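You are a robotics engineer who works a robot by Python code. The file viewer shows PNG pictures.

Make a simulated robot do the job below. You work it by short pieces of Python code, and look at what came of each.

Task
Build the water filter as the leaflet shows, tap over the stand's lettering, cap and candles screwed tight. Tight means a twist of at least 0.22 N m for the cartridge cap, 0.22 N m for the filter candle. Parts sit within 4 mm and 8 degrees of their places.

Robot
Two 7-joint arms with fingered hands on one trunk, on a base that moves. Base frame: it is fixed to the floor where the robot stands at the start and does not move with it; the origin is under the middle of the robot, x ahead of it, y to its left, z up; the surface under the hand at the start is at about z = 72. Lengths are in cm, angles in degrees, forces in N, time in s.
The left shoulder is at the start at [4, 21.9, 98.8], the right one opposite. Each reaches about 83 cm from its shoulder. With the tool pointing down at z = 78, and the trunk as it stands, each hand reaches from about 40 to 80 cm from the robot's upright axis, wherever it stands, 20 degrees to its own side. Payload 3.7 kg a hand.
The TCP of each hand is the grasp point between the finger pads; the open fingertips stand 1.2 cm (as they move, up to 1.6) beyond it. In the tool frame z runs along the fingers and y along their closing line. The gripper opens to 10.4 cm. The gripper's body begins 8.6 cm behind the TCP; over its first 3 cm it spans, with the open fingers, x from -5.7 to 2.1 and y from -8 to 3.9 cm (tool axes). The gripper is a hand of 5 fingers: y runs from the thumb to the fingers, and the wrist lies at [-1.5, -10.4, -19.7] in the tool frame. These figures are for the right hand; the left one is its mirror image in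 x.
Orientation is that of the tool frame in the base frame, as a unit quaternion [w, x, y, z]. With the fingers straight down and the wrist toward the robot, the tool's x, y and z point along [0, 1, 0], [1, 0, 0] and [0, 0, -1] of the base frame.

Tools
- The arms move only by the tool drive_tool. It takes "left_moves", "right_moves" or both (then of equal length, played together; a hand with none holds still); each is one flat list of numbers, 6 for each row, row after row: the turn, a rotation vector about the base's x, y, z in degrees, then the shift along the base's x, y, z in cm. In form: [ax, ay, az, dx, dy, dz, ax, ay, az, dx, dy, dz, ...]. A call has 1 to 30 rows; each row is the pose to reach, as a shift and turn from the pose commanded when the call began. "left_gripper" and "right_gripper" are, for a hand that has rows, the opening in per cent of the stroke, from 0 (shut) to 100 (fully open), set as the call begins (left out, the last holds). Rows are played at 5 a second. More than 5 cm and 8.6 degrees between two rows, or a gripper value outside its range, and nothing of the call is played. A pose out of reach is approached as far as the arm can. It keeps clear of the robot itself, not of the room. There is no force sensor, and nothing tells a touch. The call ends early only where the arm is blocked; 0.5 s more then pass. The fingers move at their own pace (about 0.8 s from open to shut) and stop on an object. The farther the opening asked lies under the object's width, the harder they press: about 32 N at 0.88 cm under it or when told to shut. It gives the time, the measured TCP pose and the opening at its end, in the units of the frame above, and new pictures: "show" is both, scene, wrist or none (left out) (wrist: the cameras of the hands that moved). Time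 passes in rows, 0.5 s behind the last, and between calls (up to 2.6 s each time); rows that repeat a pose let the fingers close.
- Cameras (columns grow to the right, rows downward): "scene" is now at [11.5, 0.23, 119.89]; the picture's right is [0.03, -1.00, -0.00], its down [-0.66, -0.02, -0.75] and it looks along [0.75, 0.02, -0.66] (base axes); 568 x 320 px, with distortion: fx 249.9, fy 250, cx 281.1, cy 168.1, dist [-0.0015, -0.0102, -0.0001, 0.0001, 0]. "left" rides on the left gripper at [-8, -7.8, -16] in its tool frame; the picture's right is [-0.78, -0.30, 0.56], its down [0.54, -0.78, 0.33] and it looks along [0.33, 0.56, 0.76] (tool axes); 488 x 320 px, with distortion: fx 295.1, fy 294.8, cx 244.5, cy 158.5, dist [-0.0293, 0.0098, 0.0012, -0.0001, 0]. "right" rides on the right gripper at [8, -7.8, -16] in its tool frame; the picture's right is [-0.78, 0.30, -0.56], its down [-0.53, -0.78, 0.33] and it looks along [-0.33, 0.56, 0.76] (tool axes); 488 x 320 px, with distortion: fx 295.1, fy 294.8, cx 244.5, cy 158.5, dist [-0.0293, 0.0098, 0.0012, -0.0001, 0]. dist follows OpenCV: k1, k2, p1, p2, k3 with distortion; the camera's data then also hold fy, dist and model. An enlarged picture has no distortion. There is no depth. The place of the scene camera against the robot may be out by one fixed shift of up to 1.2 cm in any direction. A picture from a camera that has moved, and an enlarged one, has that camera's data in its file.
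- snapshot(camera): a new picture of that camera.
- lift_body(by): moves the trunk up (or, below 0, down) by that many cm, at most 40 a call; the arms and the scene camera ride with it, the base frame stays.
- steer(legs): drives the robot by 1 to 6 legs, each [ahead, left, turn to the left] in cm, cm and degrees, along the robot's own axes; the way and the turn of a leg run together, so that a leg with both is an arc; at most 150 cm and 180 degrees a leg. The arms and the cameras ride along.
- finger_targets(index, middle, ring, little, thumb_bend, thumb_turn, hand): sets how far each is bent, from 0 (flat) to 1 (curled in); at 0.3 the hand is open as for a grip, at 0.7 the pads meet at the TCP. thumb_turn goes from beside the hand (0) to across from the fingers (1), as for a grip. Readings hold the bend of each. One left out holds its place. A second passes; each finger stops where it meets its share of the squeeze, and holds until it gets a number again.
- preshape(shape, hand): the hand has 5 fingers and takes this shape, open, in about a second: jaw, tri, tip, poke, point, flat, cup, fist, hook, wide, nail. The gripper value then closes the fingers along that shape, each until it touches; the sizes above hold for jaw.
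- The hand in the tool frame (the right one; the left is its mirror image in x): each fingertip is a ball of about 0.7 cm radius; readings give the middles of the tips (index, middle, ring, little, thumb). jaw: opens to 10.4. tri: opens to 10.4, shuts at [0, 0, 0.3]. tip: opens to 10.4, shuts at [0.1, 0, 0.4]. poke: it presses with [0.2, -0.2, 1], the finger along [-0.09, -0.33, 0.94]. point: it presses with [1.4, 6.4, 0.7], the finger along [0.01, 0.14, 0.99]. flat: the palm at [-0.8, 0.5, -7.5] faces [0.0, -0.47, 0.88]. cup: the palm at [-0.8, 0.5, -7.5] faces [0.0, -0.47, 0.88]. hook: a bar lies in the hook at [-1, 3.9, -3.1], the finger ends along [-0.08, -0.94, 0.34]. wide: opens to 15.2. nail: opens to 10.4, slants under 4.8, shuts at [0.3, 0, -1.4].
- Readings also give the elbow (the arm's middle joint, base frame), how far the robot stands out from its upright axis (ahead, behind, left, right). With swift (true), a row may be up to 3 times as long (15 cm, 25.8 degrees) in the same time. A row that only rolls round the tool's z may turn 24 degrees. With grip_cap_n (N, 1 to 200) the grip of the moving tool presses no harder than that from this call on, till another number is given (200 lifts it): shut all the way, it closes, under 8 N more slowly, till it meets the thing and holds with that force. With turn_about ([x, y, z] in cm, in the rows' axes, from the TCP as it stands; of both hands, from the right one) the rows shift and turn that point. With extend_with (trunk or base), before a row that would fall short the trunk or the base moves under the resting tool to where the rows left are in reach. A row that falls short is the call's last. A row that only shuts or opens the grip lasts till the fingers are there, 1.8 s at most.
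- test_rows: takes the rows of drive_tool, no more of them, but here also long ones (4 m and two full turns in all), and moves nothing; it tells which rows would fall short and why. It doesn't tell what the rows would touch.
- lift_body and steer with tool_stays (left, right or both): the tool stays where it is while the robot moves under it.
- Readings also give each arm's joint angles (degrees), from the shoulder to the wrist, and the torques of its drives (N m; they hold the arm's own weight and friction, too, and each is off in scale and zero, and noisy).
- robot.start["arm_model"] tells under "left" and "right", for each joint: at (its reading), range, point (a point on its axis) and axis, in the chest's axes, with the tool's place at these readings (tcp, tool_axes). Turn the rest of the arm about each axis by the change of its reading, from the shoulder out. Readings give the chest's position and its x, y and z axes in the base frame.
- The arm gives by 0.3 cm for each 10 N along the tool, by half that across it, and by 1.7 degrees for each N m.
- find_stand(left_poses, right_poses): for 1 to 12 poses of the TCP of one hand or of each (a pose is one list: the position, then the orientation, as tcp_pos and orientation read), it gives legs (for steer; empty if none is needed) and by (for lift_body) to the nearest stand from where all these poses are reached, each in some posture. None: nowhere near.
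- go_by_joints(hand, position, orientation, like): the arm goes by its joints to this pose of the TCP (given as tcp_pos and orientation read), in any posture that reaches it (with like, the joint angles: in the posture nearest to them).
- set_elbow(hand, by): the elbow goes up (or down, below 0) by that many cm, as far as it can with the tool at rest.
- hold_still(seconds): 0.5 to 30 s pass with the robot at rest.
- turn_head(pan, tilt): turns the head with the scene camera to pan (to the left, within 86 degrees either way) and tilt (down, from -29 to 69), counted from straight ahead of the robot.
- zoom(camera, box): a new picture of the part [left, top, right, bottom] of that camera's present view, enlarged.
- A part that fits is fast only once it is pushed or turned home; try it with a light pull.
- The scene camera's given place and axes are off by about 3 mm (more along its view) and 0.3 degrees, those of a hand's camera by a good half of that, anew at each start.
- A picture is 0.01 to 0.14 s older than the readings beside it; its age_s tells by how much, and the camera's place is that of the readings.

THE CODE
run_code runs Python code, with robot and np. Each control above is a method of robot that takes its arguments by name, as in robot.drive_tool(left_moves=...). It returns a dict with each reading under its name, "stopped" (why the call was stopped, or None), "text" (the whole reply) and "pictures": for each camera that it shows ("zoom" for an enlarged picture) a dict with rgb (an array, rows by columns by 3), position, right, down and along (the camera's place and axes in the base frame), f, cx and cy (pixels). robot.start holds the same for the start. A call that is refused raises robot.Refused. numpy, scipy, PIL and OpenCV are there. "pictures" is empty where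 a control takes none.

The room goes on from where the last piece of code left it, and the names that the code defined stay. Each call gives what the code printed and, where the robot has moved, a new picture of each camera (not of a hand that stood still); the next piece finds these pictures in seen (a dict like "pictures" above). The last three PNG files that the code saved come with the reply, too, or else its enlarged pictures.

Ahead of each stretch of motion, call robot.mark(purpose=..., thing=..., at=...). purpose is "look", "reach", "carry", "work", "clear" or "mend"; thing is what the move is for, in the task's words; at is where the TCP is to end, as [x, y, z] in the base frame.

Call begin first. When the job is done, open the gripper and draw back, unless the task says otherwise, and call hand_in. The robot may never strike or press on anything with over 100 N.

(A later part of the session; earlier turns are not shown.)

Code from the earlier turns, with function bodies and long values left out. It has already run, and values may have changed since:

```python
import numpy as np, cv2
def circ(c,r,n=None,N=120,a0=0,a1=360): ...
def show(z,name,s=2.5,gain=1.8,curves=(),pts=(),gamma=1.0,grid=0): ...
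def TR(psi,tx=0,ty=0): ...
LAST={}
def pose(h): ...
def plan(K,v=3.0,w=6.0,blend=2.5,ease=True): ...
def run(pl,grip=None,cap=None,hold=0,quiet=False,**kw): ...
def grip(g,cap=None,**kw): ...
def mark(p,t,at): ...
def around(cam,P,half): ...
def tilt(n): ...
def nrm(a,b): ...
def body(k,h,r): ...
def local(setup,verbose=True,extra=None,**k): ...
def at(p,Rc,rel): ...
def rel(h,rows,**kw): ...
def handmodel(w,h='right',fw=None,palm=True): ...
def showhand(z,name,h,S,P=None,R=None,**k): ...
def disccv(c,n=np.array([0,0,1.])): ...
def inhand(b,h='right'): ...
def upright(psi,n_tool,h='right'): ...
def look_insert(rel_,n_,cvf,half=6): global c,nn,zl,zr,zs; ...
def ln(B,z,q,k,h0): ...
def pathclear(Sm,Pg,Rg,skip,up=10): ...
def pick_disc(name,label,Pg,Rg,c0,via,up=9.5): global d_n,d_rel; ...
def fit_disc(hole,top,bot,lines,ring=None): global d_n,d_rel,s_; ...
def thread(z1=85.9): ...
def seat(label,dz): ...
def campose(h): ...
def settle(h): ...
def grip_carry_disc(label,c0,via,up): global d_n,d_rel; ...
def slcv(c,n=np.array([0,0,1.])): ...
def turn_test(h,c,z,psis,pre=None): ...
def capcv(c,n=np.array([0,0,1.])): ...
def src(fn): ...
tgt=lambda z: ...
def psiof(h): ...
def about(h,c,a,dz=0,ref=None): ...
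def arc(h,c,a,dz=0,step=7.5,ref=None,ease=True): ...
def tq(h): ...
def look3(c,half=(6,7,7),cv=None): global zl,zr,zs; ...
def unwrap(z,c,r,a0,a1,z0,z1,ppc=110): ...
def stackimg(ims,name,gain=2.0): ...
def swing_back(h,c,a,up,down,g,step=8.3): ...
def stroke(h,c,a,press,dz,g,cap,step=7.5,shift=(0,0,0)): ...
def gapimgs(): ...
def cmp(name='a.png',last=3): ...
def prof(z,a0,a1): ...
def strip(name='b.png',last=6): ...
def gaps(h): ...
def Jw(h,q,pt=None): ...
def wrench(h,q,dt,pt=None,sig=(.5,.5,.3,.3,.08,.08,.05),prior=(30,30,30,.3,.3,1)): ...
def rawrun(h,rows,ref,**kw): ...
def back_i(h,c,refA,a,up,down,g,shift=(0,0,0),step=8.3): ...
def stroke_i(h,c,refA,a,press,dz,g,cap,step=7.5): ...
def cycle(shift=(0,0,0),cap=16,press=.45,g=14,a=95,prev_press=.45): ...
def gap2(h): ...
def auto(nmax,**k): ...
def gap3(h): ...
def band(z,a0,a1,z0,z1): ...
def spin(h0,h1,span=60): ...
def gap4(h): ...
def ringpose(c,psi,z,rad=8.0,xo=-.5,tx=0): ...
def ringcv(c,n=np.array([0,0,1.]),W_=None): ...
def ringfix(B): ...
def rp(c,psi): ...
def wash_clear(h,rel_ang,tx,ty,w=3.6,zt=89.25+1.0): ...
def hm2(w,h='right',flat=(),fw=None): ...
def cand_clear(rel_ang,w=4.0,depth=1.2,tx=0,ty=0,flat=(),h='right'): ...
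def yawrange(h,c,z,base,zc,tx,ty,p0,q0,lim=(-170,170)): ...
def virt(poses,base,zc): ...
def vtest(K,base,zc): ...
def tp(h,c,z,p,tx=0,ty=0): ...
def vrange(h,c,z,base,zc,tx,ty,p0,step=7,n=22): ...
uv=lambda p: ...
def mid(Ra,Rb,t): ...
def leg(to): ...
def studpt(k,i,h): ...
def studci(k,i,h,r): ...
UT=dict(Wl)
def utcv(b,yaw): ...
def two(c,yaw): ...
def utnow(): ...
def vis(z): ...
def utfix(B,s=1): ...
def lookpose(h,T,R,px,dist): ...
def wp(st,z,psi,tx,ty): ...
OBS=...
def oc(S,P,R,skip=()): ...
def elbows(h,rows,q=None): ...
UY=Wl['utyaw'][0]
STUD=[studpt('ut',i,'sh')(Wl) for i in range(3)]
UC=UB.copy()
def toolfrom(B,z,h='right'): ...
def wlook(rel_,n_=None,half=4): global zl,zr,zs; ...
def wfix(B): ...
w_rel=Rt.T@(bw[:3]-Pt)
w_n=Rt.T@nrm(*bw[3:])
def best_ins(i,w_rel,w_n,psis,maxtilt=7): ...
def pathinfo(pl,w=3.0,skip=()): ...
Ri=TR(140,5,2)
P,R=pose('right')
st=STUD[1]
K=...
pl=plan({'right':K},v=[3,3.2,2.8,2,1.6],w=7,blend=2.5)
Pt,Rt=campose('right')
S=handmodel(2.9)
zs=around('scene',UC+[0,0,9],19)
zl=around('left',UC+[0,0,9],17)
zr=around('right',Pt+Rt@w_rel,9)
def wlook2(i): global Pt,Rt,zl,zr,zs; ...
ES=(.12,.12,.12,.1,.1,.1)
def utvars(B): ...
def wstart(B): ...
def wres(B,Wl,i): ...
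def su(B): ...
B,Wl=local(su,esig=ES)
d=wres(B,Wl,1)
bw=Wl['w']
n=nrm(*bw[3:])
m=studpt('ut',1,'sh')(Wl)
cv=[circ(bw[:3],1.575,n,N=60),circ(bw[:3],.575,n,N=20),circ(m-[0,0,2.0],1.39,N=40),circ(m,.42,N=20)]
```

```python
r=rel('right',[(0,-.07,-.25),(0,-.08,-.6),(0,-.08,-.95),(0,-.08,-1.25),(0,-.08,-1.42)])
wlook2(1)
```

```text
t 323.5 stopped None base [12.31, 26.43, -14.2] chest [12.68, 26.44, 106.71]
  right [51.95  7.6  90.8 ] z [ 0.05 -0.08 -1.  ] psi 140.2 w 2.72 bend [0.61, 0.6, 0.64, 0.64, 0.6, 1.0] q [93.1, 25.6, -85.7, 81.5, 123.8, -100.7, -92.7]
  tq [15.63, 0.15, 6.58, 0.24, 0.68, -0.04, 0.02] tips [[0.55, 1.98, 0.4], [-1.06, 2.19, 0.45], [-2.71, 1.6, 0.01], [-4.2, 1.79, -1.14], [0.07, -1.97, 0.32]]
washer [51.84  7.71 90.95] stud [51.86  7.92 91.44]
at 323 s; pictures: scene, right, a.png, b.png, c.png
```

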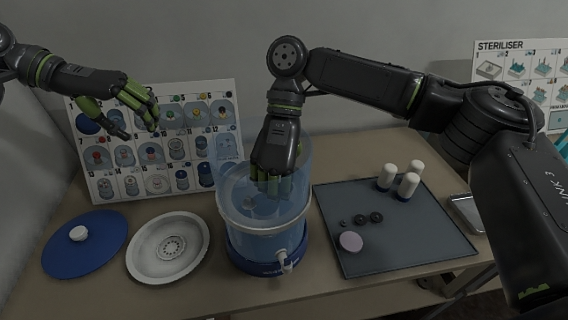

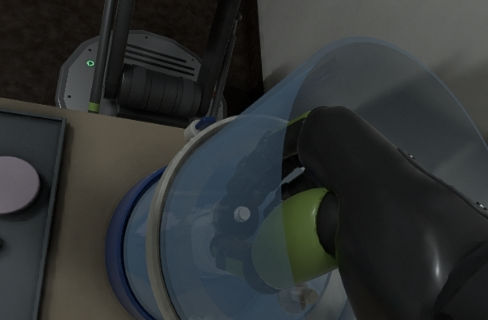

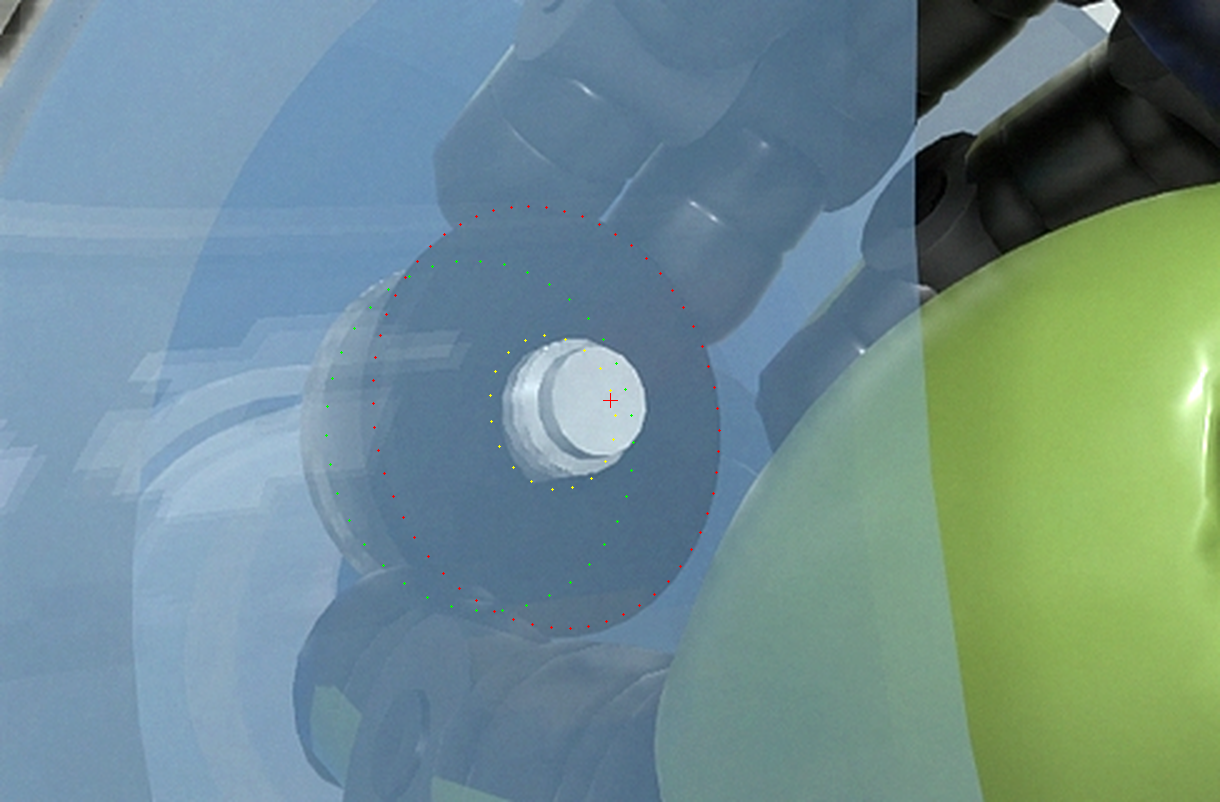

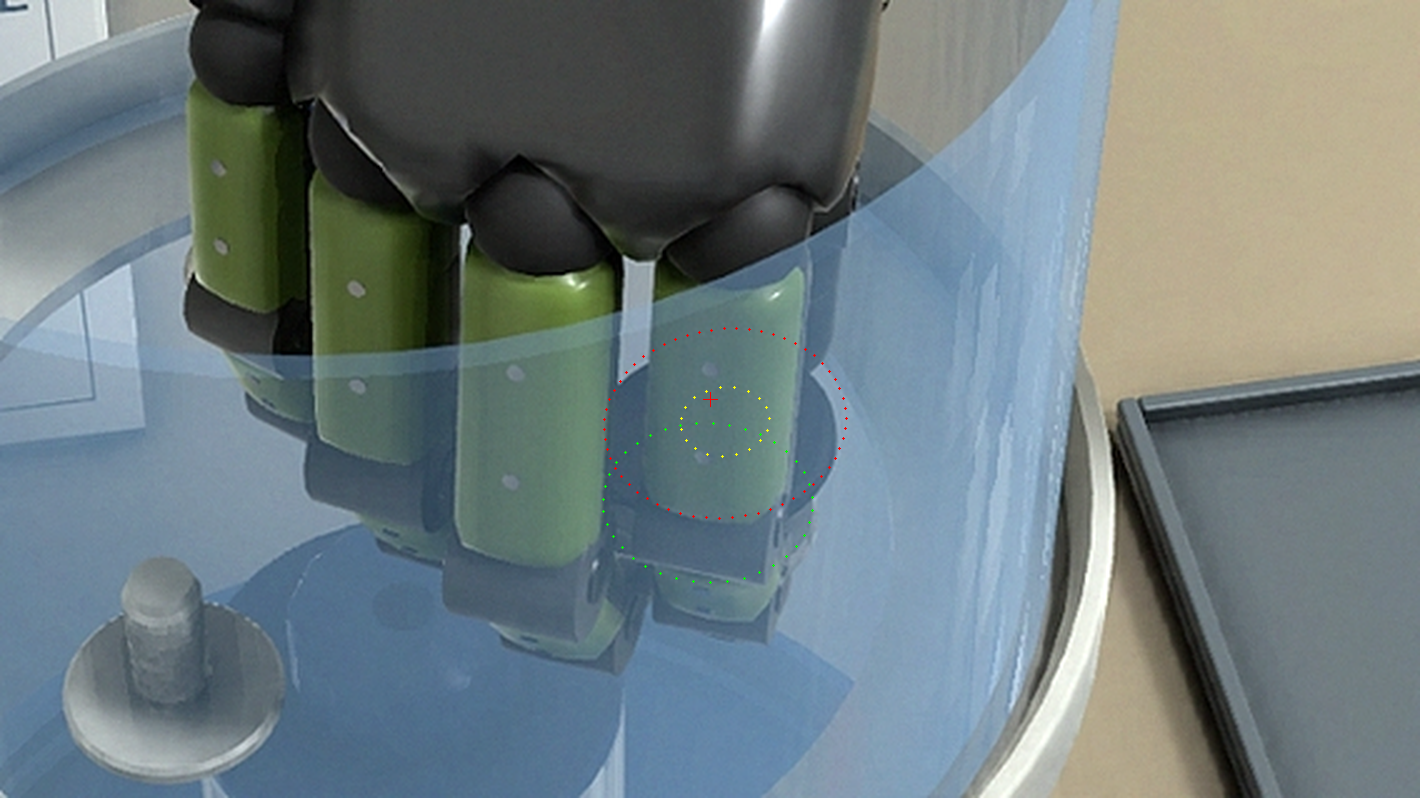

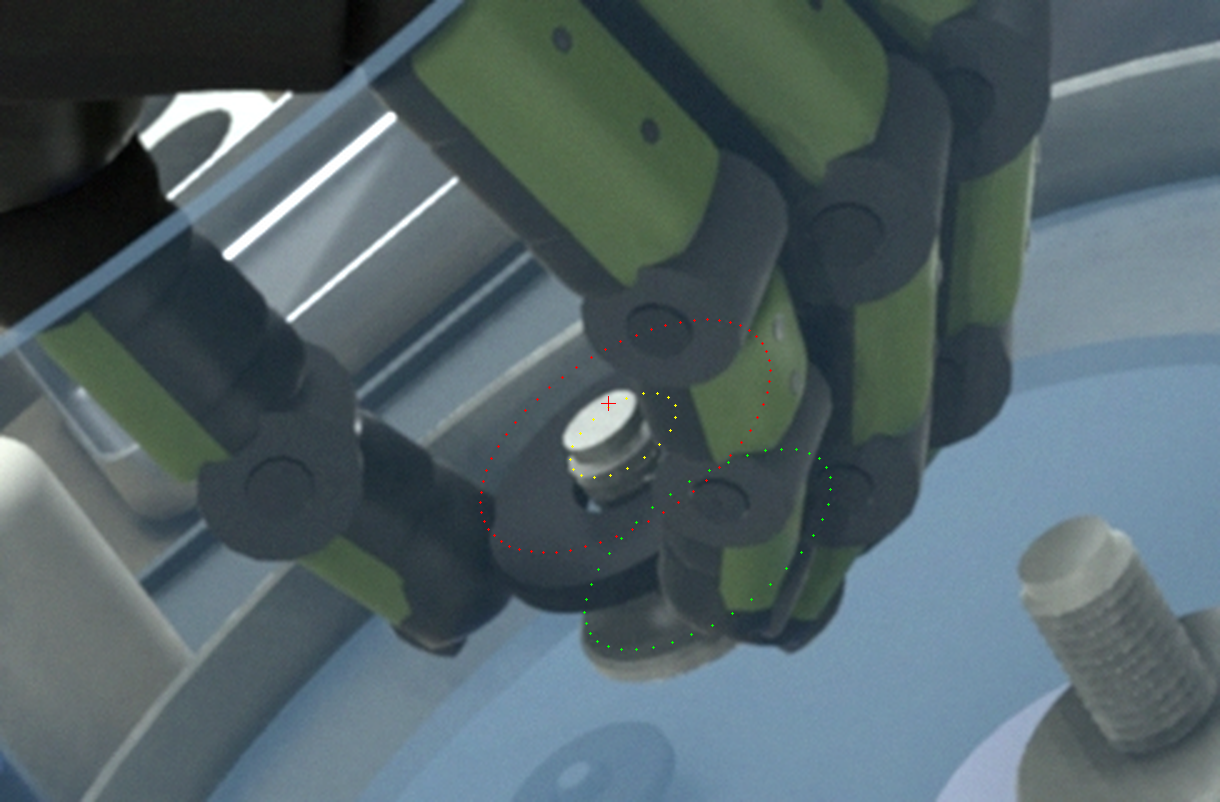

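```python
mark('clear','washer',pose('right')[0]+[0,0,14])
r=grip({'right':35})
zl=around('left',STUD[1],6);show(zl,'c.png',gain=2.2)
w2=np.array([48.03,-11.9,73.53]);w3=np.array([46.98,-16.17,73.53])
P,R=pose('right');Ph,Rh=tp('right',w2,76.3,12)
K=[(P+[0,0,7],R),(P+[0,0,14.5],R),(np.array([49.5,-7,104.]),TR(108,3,1)),(np.array([48.4,-11.5,90.]),TR(50)),(Ph,Rh)]
pl=plan({'right':K},v=[1.8,2.4,3,3.4,3],w=7,blend=2.5);pathinfo(pl,3.7)
```

```text
t 324.6 stopped None base [12.31, 26.43, -14.2] chest [12.68, 26.44, 106.71]
  right [51.68  7.46 90.97] z [ 0.05 -0.08 -1.  ] psi 140.2 w 3.6 bend [0.56, 0.56, 0.56, 0.56, 0.56, 1.0] q [93.1, 25.8, -85.7, 81.7, 123.8, -100.7, -92.6]
rows 28 wall [1.1, 1.1, 1.1, 1.1, 1.3, 1.6, 2.1, 2.9, 3.0, 2.6, 2.7, 3.8, 5.3, 6.0, 6.3, 6.2, 6.6, 7.4, 8.2, 9.0, 9.0, 9.0, 9.0, 9.0, 9.0, 9.0, 9.0, 9.0] others 2.0 left hand 18.6 elbow v min -24 z min 105 every row is in reach
ri
at 325 s; pictures: scene, right, c.png
```

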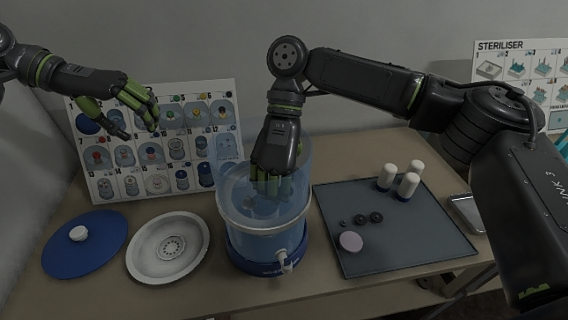

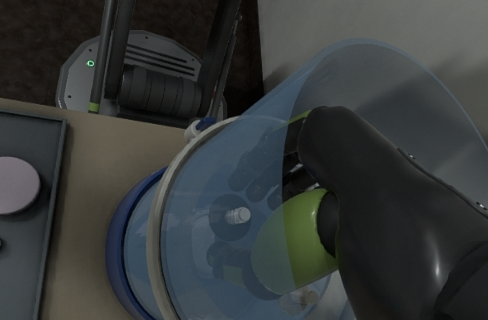

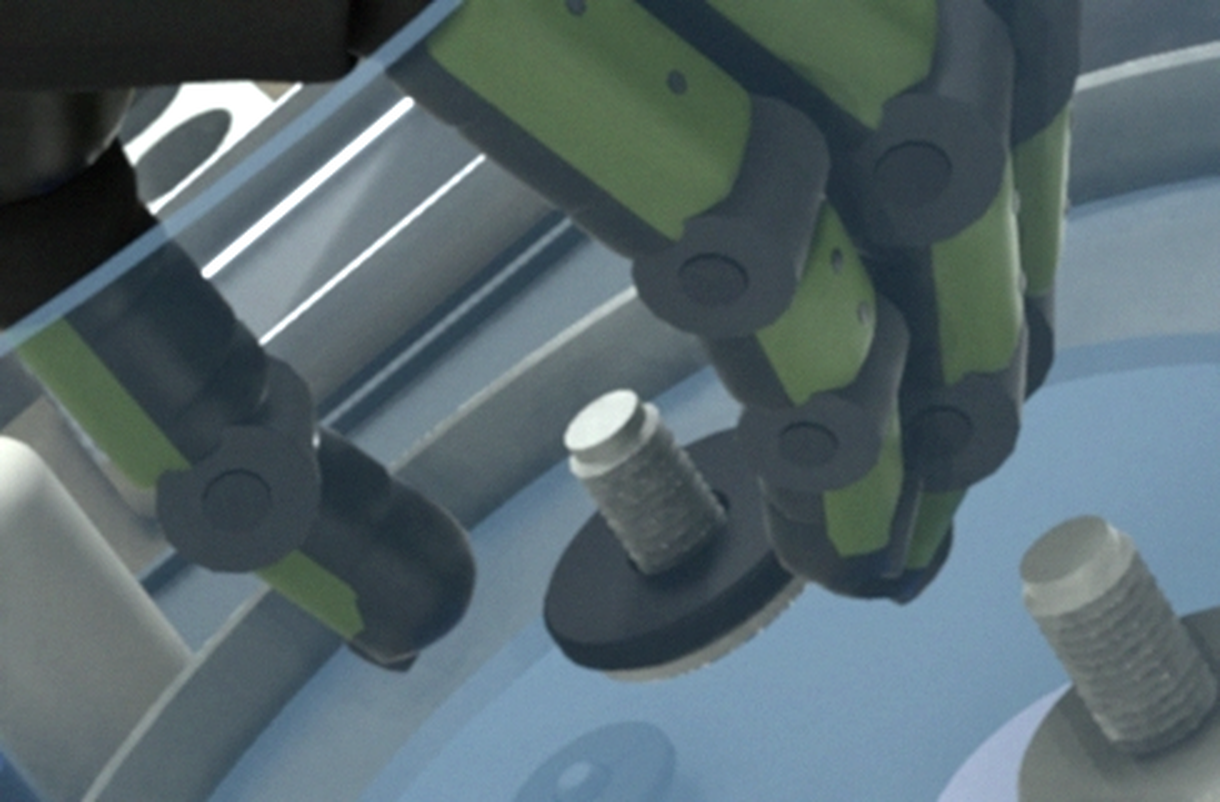

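```python
mark('reach','washer',tp('right',w2,73.5,12)[0])
r=run(pl)
def whover(w):
    global zr,zs
    zr=around('right',w+[0,0,.15],5);zs=around('scene',w+[0,0,1],8)
    cv=[circ(w+[0,0,.15],1.575),circ(w+[0,0,.15],.575,N=30)]
    show(zr,'a.png',curves=cv,gain=3);show(zs,'b.png',curves=cv,gain=2.5)
whover(w2)
```

```text
t 330.9 stopped None base [12.31, 26.43, -14.2] chest [12.47, 26.32, 106.51]
  right [ 48.13 -11.73  76.7 ] z [-0.  0. -1.] psi 12.1 w 3.64 bend [0.56, 0.56, 0.56, 0.56, 0.56, 1.0] q [82.3, 76.2, -101.8, 117.9, 62.5, -39.3, 27.1]
at 331 s; pictures: scene, right, a.png, b.png
```

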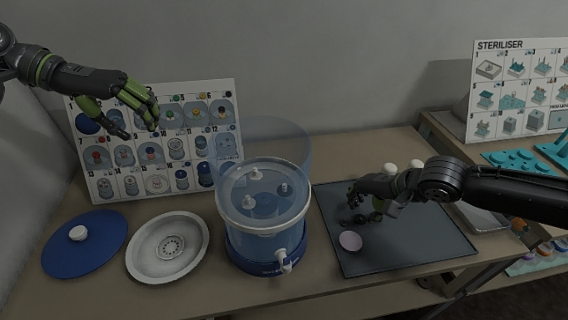

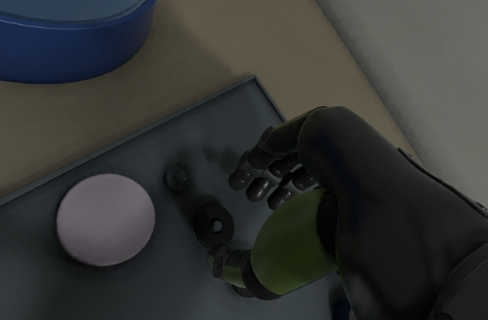

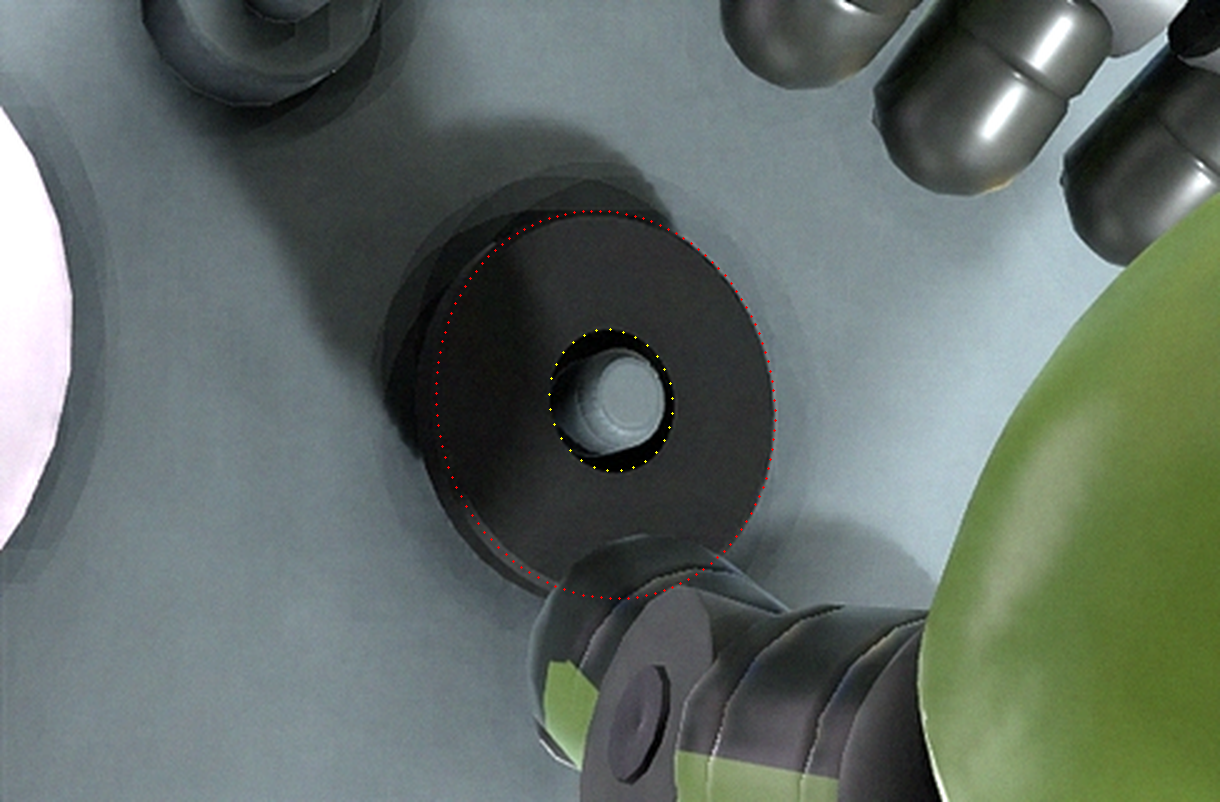

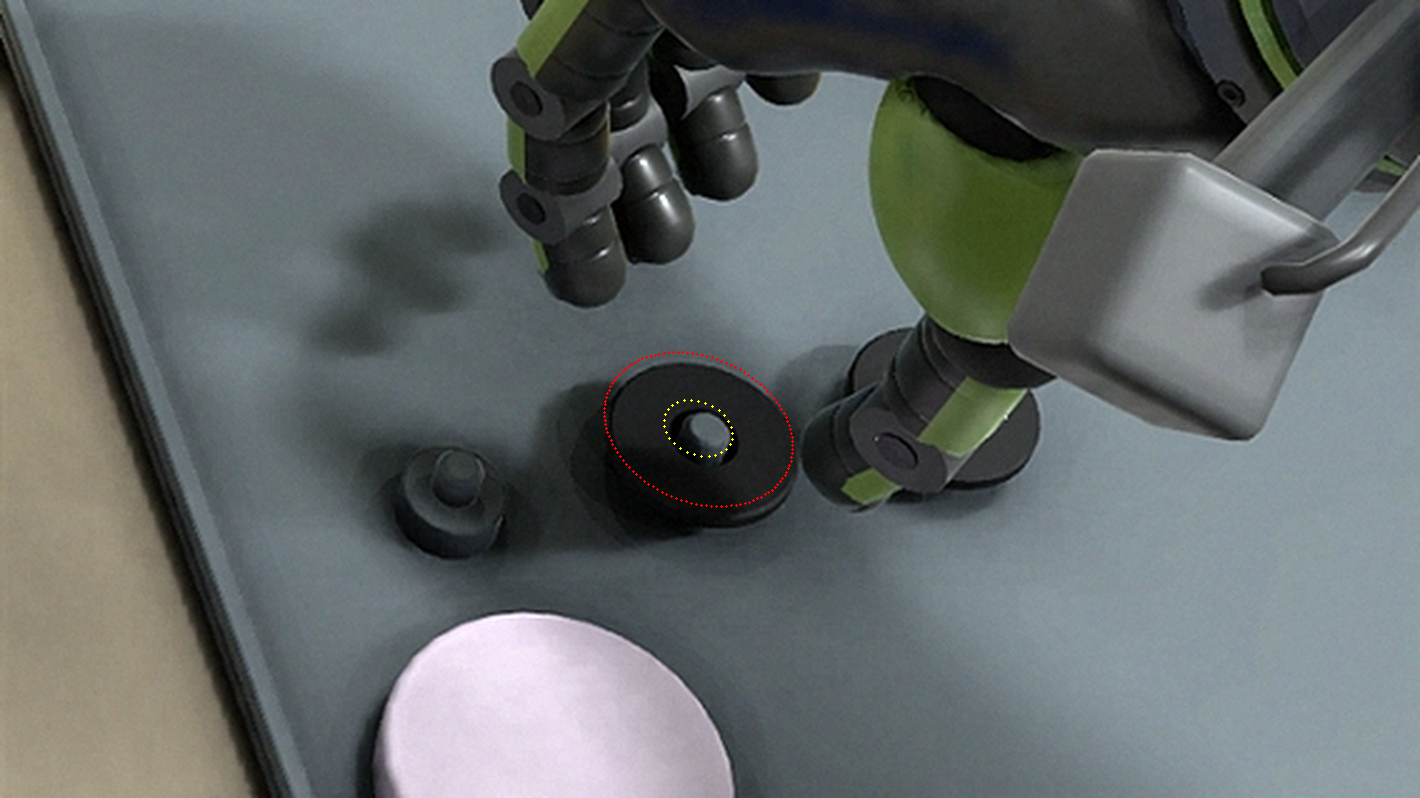

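```python
def wpick(wtop):
    Pt,Rt=campose('right');d=Rt@(Rt.T@(wtop-Pt)-np.array([-.25,.05,.27]));print(d)
    r=rel('right',[d*[.7,.7,.2],d*[1,1,.5],d*[1,1,.8],d*[1,1,.95],d],right_gripper=41)
    Pt,Rt=campose('right');wc=Pt+Rt@np.array([-.25,.05,.27])
    z=around('right',wc,5);show(z,'c.png',curves=[circ(wc,1.575),circ(wc,.575,N=30)],gain=3)
wpick(w2+[0,0,.15])
```

```text
[-0.13 -0.06 -2.79]
t 332.4 stopped None base [12.31, 26.43, -14.2] chest [12.47, 26.31, 106.51]
  right [ 48.04 -11.68  73.77] z [-0.  0. -1.] psi 12.1 w 4.2 bend [0.54, 0.53, 0.54, 0.54, 0.54, 1.0] q [78.4, 74.6, -102.7, 116.1, 57.4, -35.8, 30.1]
  tq [8.49, 1.3, 6.64, 1.46, -0.21, 0.61, 0.04] tips [[0.54, 2.77, 0.48], [-1.13, 2.94, 0.4], [-2.59, 2.86, -0.03], [-4.16, 3.06, -1.24], [0.03, -2.9, 0.2]]
at 332 s; pictures: scene, right, c.png
```

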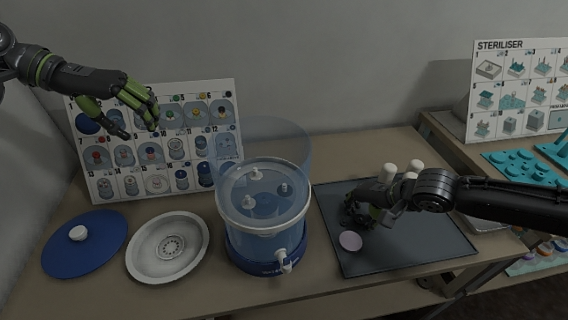

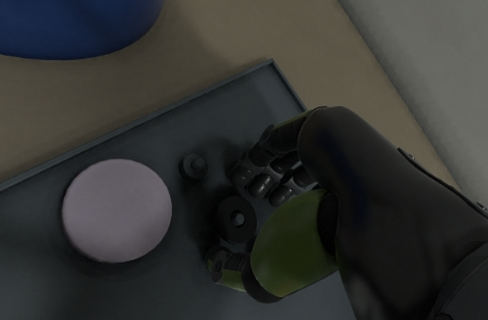

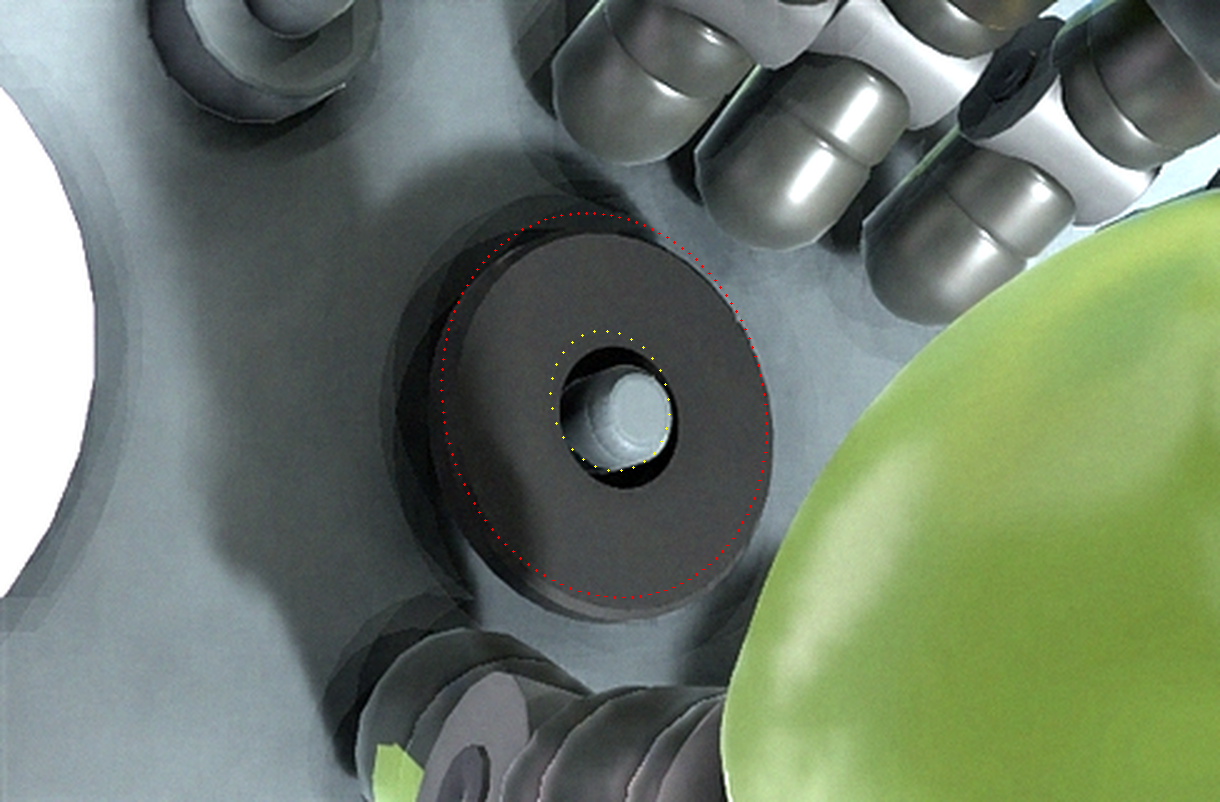

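```python
import inspect
r=grip({'right':18},cap=5)
print(LAST['right_width'] if 'right_width' in LAST else [k for k in LAST])
mark('carry','washer',[STUD[0][0],STUD[0][1],90.6])
r=rel('right',[[0,0,.4],[0,0,1.2],[0,0,2.2],[0,0,2.6]])
wc,n=wlook(w_rel,w_n)
print(wc,n)
```

```text
t 333.5 stopped None base [12.31, 26.43, -14.2] chest [12.47, 26.32, 106.51]
  right [ 48.01 -11.68  73.77] z [-0.  0. -1.] psi 12.1 w 2.72 bend [0.61, 0.59, 0.64, 0.63, 0.6, 1.0] q [78.3, 74.7, -102.7, 116.1, 57.4, -35.8, 30.2]
['stopped', 't', 'left_tcp_pos', 'left_orientation', 'left_gripper_width', 'left_shape', 'left_bend', 'left_fingertips', 'left_joint angles', 'left_joint torques', 'left_elbow', 'right_tcp_pos', 'right_orientation', 'right_gripper_width', 'right_shape', 'right_bend', 'right_fingertips', 'right_joint angles', 'right_joint torques', 'right_elbow', 'trunk travel left (down, up)', 'robot x, y, heading', 'stands out', 'chest position', 'chest axes', 'head pan, tilt', "left joints allow a turn about the tool's z of", "right joints allow a turn about the tool's z of", 'obj_tcp_pos', 'obj_orientation', 'stopped in row 13 (left hand)']
t 334.6 stopped None base [12.31, 26.43, -14.2] chest [12.47, 26.32, 106.51]
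  right [ 47.97 -11.62  76.47] z [ 0.  0. -1.] psi 12.1 w 2.58 bend [0.6, 0.59, 0.65, 0.64, 0.61, 1.0] q [81.1, 76.4, -100.9, 118.2, 62.1, -39.2, 27.2]
  tq [8.72, 1.3, 6.69, 1.16, -0.1, 0.68, -0.05] tips [[0.56, 2.02, 0.36], [-1.17, 2.13, 0.33], [-2.62, 1.55, 0.09], [-4.19, 1.71, -1.17], [-0.02, -1.93, 0.28]]
[ 48.1  -11.83  76.55] [-0.01 -0.04  1.  ]
at 335 s; pictures: scene, right, a.png, b.png
```

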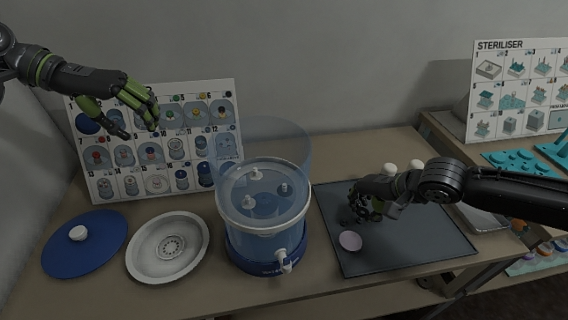

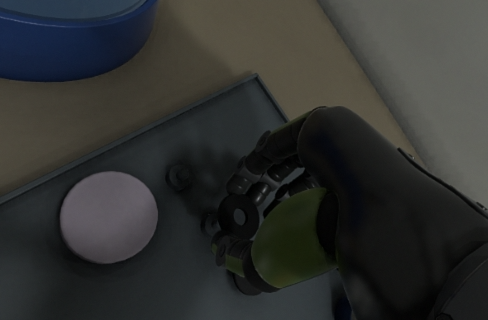

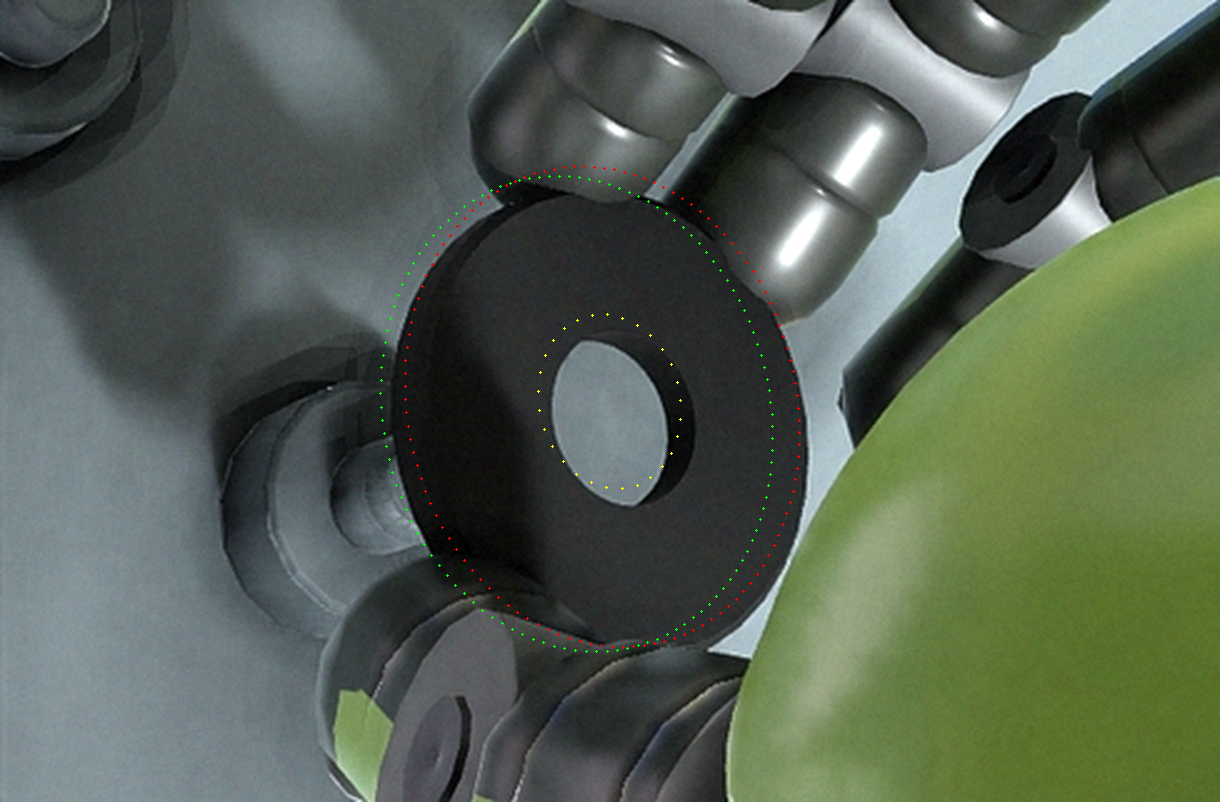

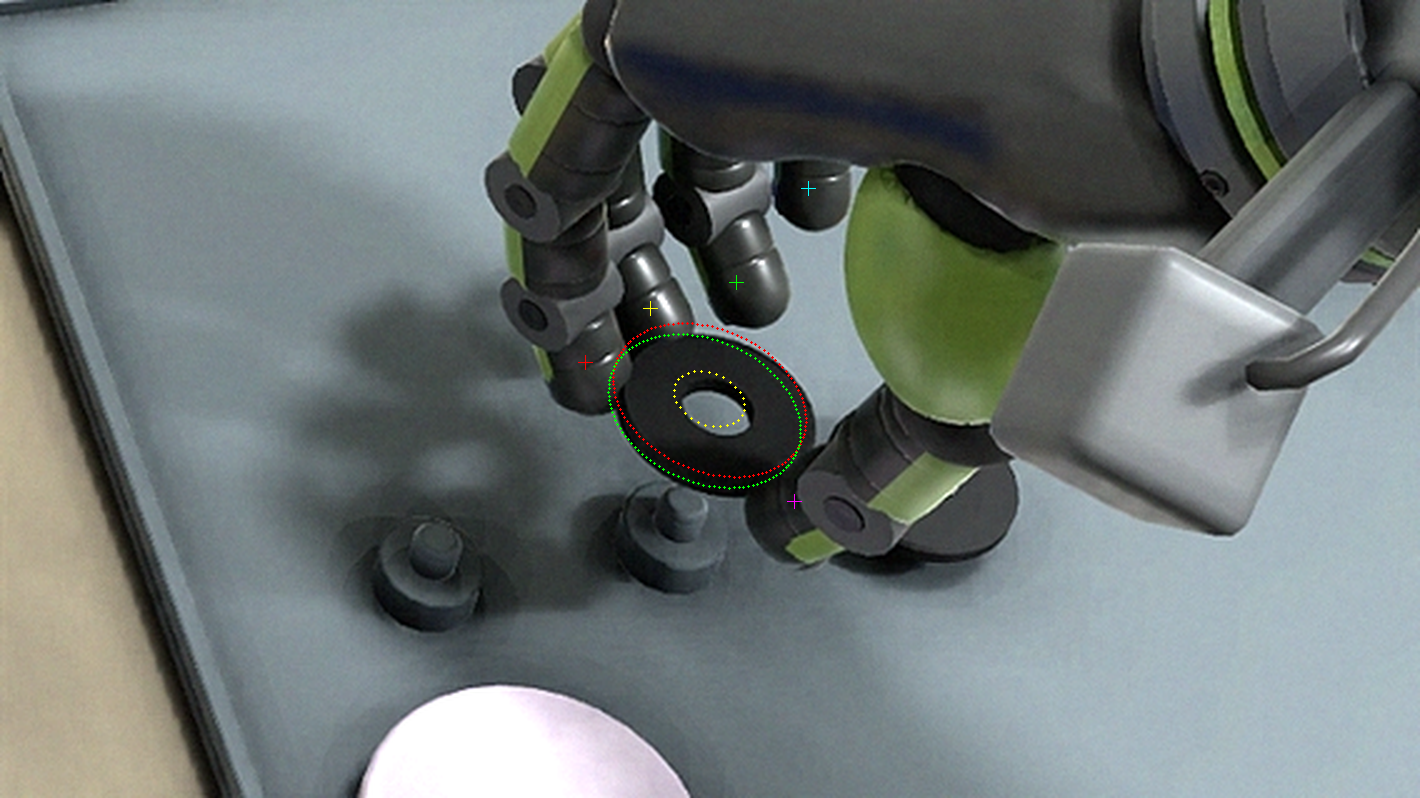

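```python
Pt,Rt=campose('right')
def su(B):
    B.var('w',[*(Pt+Rt@w_rel),*tilt(Rt@w_n)],[.4,.4,.25,3,3]);wfix(B)
    B.ci(zr,[(807,450),(800,385),(770,300),(720,238),(660,203),(785,570),(740,630)],body('w',0,'wr'),name='r top')
    B.ci(zr,[(391,400),(400,325),(430,260),(480,215),(405,490),(430,550)],body('w','wt','wr'),name='r low')
    B.ci(zr,[(551,410),(560,365),(582,341),(570,465),(600,497),(633,505),(675,485),(694,435),(680,375),(640,337)],body('w',0,'hr'),name='rh')
    B.ci(zr,[(668,440),(660,395),(630,355),(655,485)],body('w','wt','hr'),name='rh low')
    B.ci(zs,[(700,334),(750,346),(790,373),(815,420),(650,337)],body('w',0,'wr'),name='s top')
    B.ci(zs,[(613,410),(630,448),(670,482),(720,497),(760,493)],body('w','wt','wr'),name='s low')
    B.ci(zs,[(682,405),(700,427),(730,435),(754,410),(735,384),(705,378)],body('w',0,'hr'),name='sh')
B,Wl=local(su,esig=ES)
b=Wl['w'];w_rel=Rt.T@(b[:3]-Pt);w_n=Rt.T@nrm(*b[3:]);print(w_rel,w_n)
print(best_ins(0,w_rel,w_n,range(0,45,5)))
```

```text
cost 23.3 n 63
  w [ 48.01 -11.88  76.6    2.39  -1.49] +- [0.11 0.11 0.13 0.46 0.54]
  wr [1.59] +- [0.01]
  hr [0.58] +- [0.]
  wt [-0.31] +- [0.01]
  worst [('right', 'r top', 1.1), ('scene', 's low', 0.8), ('scene', 'sh', 0.7), ('scene', 's top', 0.7), ('right', 'rh low', 0.6)]
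[-0.29  0.04 -0.07] [-0.03  0.04 -1.  ]
[(1.11, 1.04, 20, 4, 0, np.float64(6.3)), (1.02, 1.21, 25, 4, 0, np.float64(6.3)), (0.93, 0.98, 15, 4, 0, np.float64(6.3)), (0.91, 1.36, 25, 4, -2, np.float64(6.1)), (0.9, 1.4, 30, 2, 2, np.float64(5.5)), (0.9, 1.3, 25, 2, 0, np.float64(4.4))]
at 335 s; pictures: none, as the robot has not moved
```

```python
OBS.pop('w2',None)
i=0;st=STUD[i];Ri=TR(22,3.5,.5);print(np.degrees(np.arccos((Ri@w_n)[2])))
P0,R0=pose('right')
K={'right':[(P0+[0,-.5,10],R0),(np.array([48.5,-10,101.]),mid(R0,Ri,.4)),(np.array([50,-1,105.5]),mid(R0,Ri,.8)),at(st+[0,0,14.3],Ri,w_rel),at(st+[0,0,8],Ri,w_rel),at(st+[0,0,1.0],Ri,w_rel)]}
pl=plan(K,v=3.5)
pathinfo(pl,2.7)
print([np.round(p,1).tolist() for p,q in pl['right']])
```

```text
6.007466032565538
rows 21 wall [9.0, 9.0, 9.0, 9.0, 9.0, 9.0, 9.0, 9.0, 8.4, 6.1, 3.9, 3.2, 3.5, 4.2, 5.0, 4.1, 2.4, 1.6, 1.3, 1.3, 1.3] others 3.2 left hand 13.5 elbow v min -24 z min 105 every row is in reach
ri
[[48.0, -11.7, 77.2], [48.0, -11.8, 79.3], [48.0, -11.9, 82.6], [48.0, -11.9, 86.1], [48.1, -11.6, 89.6], [48.2, -11.2, 93.1], [48.3, -10.7, 96.5], [48.5, -9.6, 99.6], [48.9, -7.6, 102.0], [49.4, -4.7, 103.6], [49.9, -1.5, 104.8], [50.3, 1.8, 105.5], [50.7, 5.3, 105.6], [51.1, 8.8, 105.6], [51.4, 12.2, 105.6], [51.7, 14.6, 104.5], [51.8, 15.6, 102.0], [51.8, 15.6, 98.5], [51.8, 15.6, 95.2], [51.8, 15.6, 93.1], [51.8, 15.6, 92.4]]
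at 335 s; pictures: scene
```

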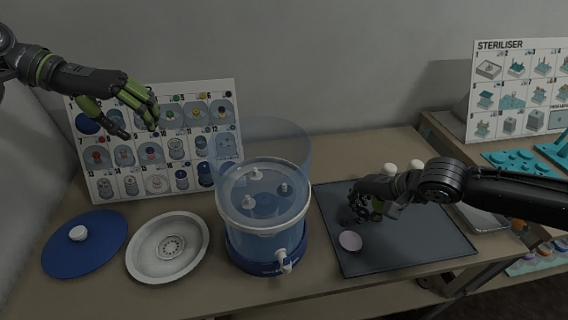

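```python
r=run(pl)
wlook2(0)
```

```text
t 339.6 stopped None base [12.31, 26.43, -14.2] chest [12.62, 26.57, 106.64]
  right [51.71 15.66 92.32] z [-0.06 -0.01 -1.  ] psi 22.0 w 2.45 bend [0.61, 0.6, 0.65, 0.64, 0.62, 1.0] q [104.7, 32.1, -93.6, 120.6, 75.0, -67.3, 58.1]
washer [51.93 15.47 92.48] stud [51.95 15.38 91.44]
at 340 s; pictures: scene, right, a.png, b.png, c.png
```

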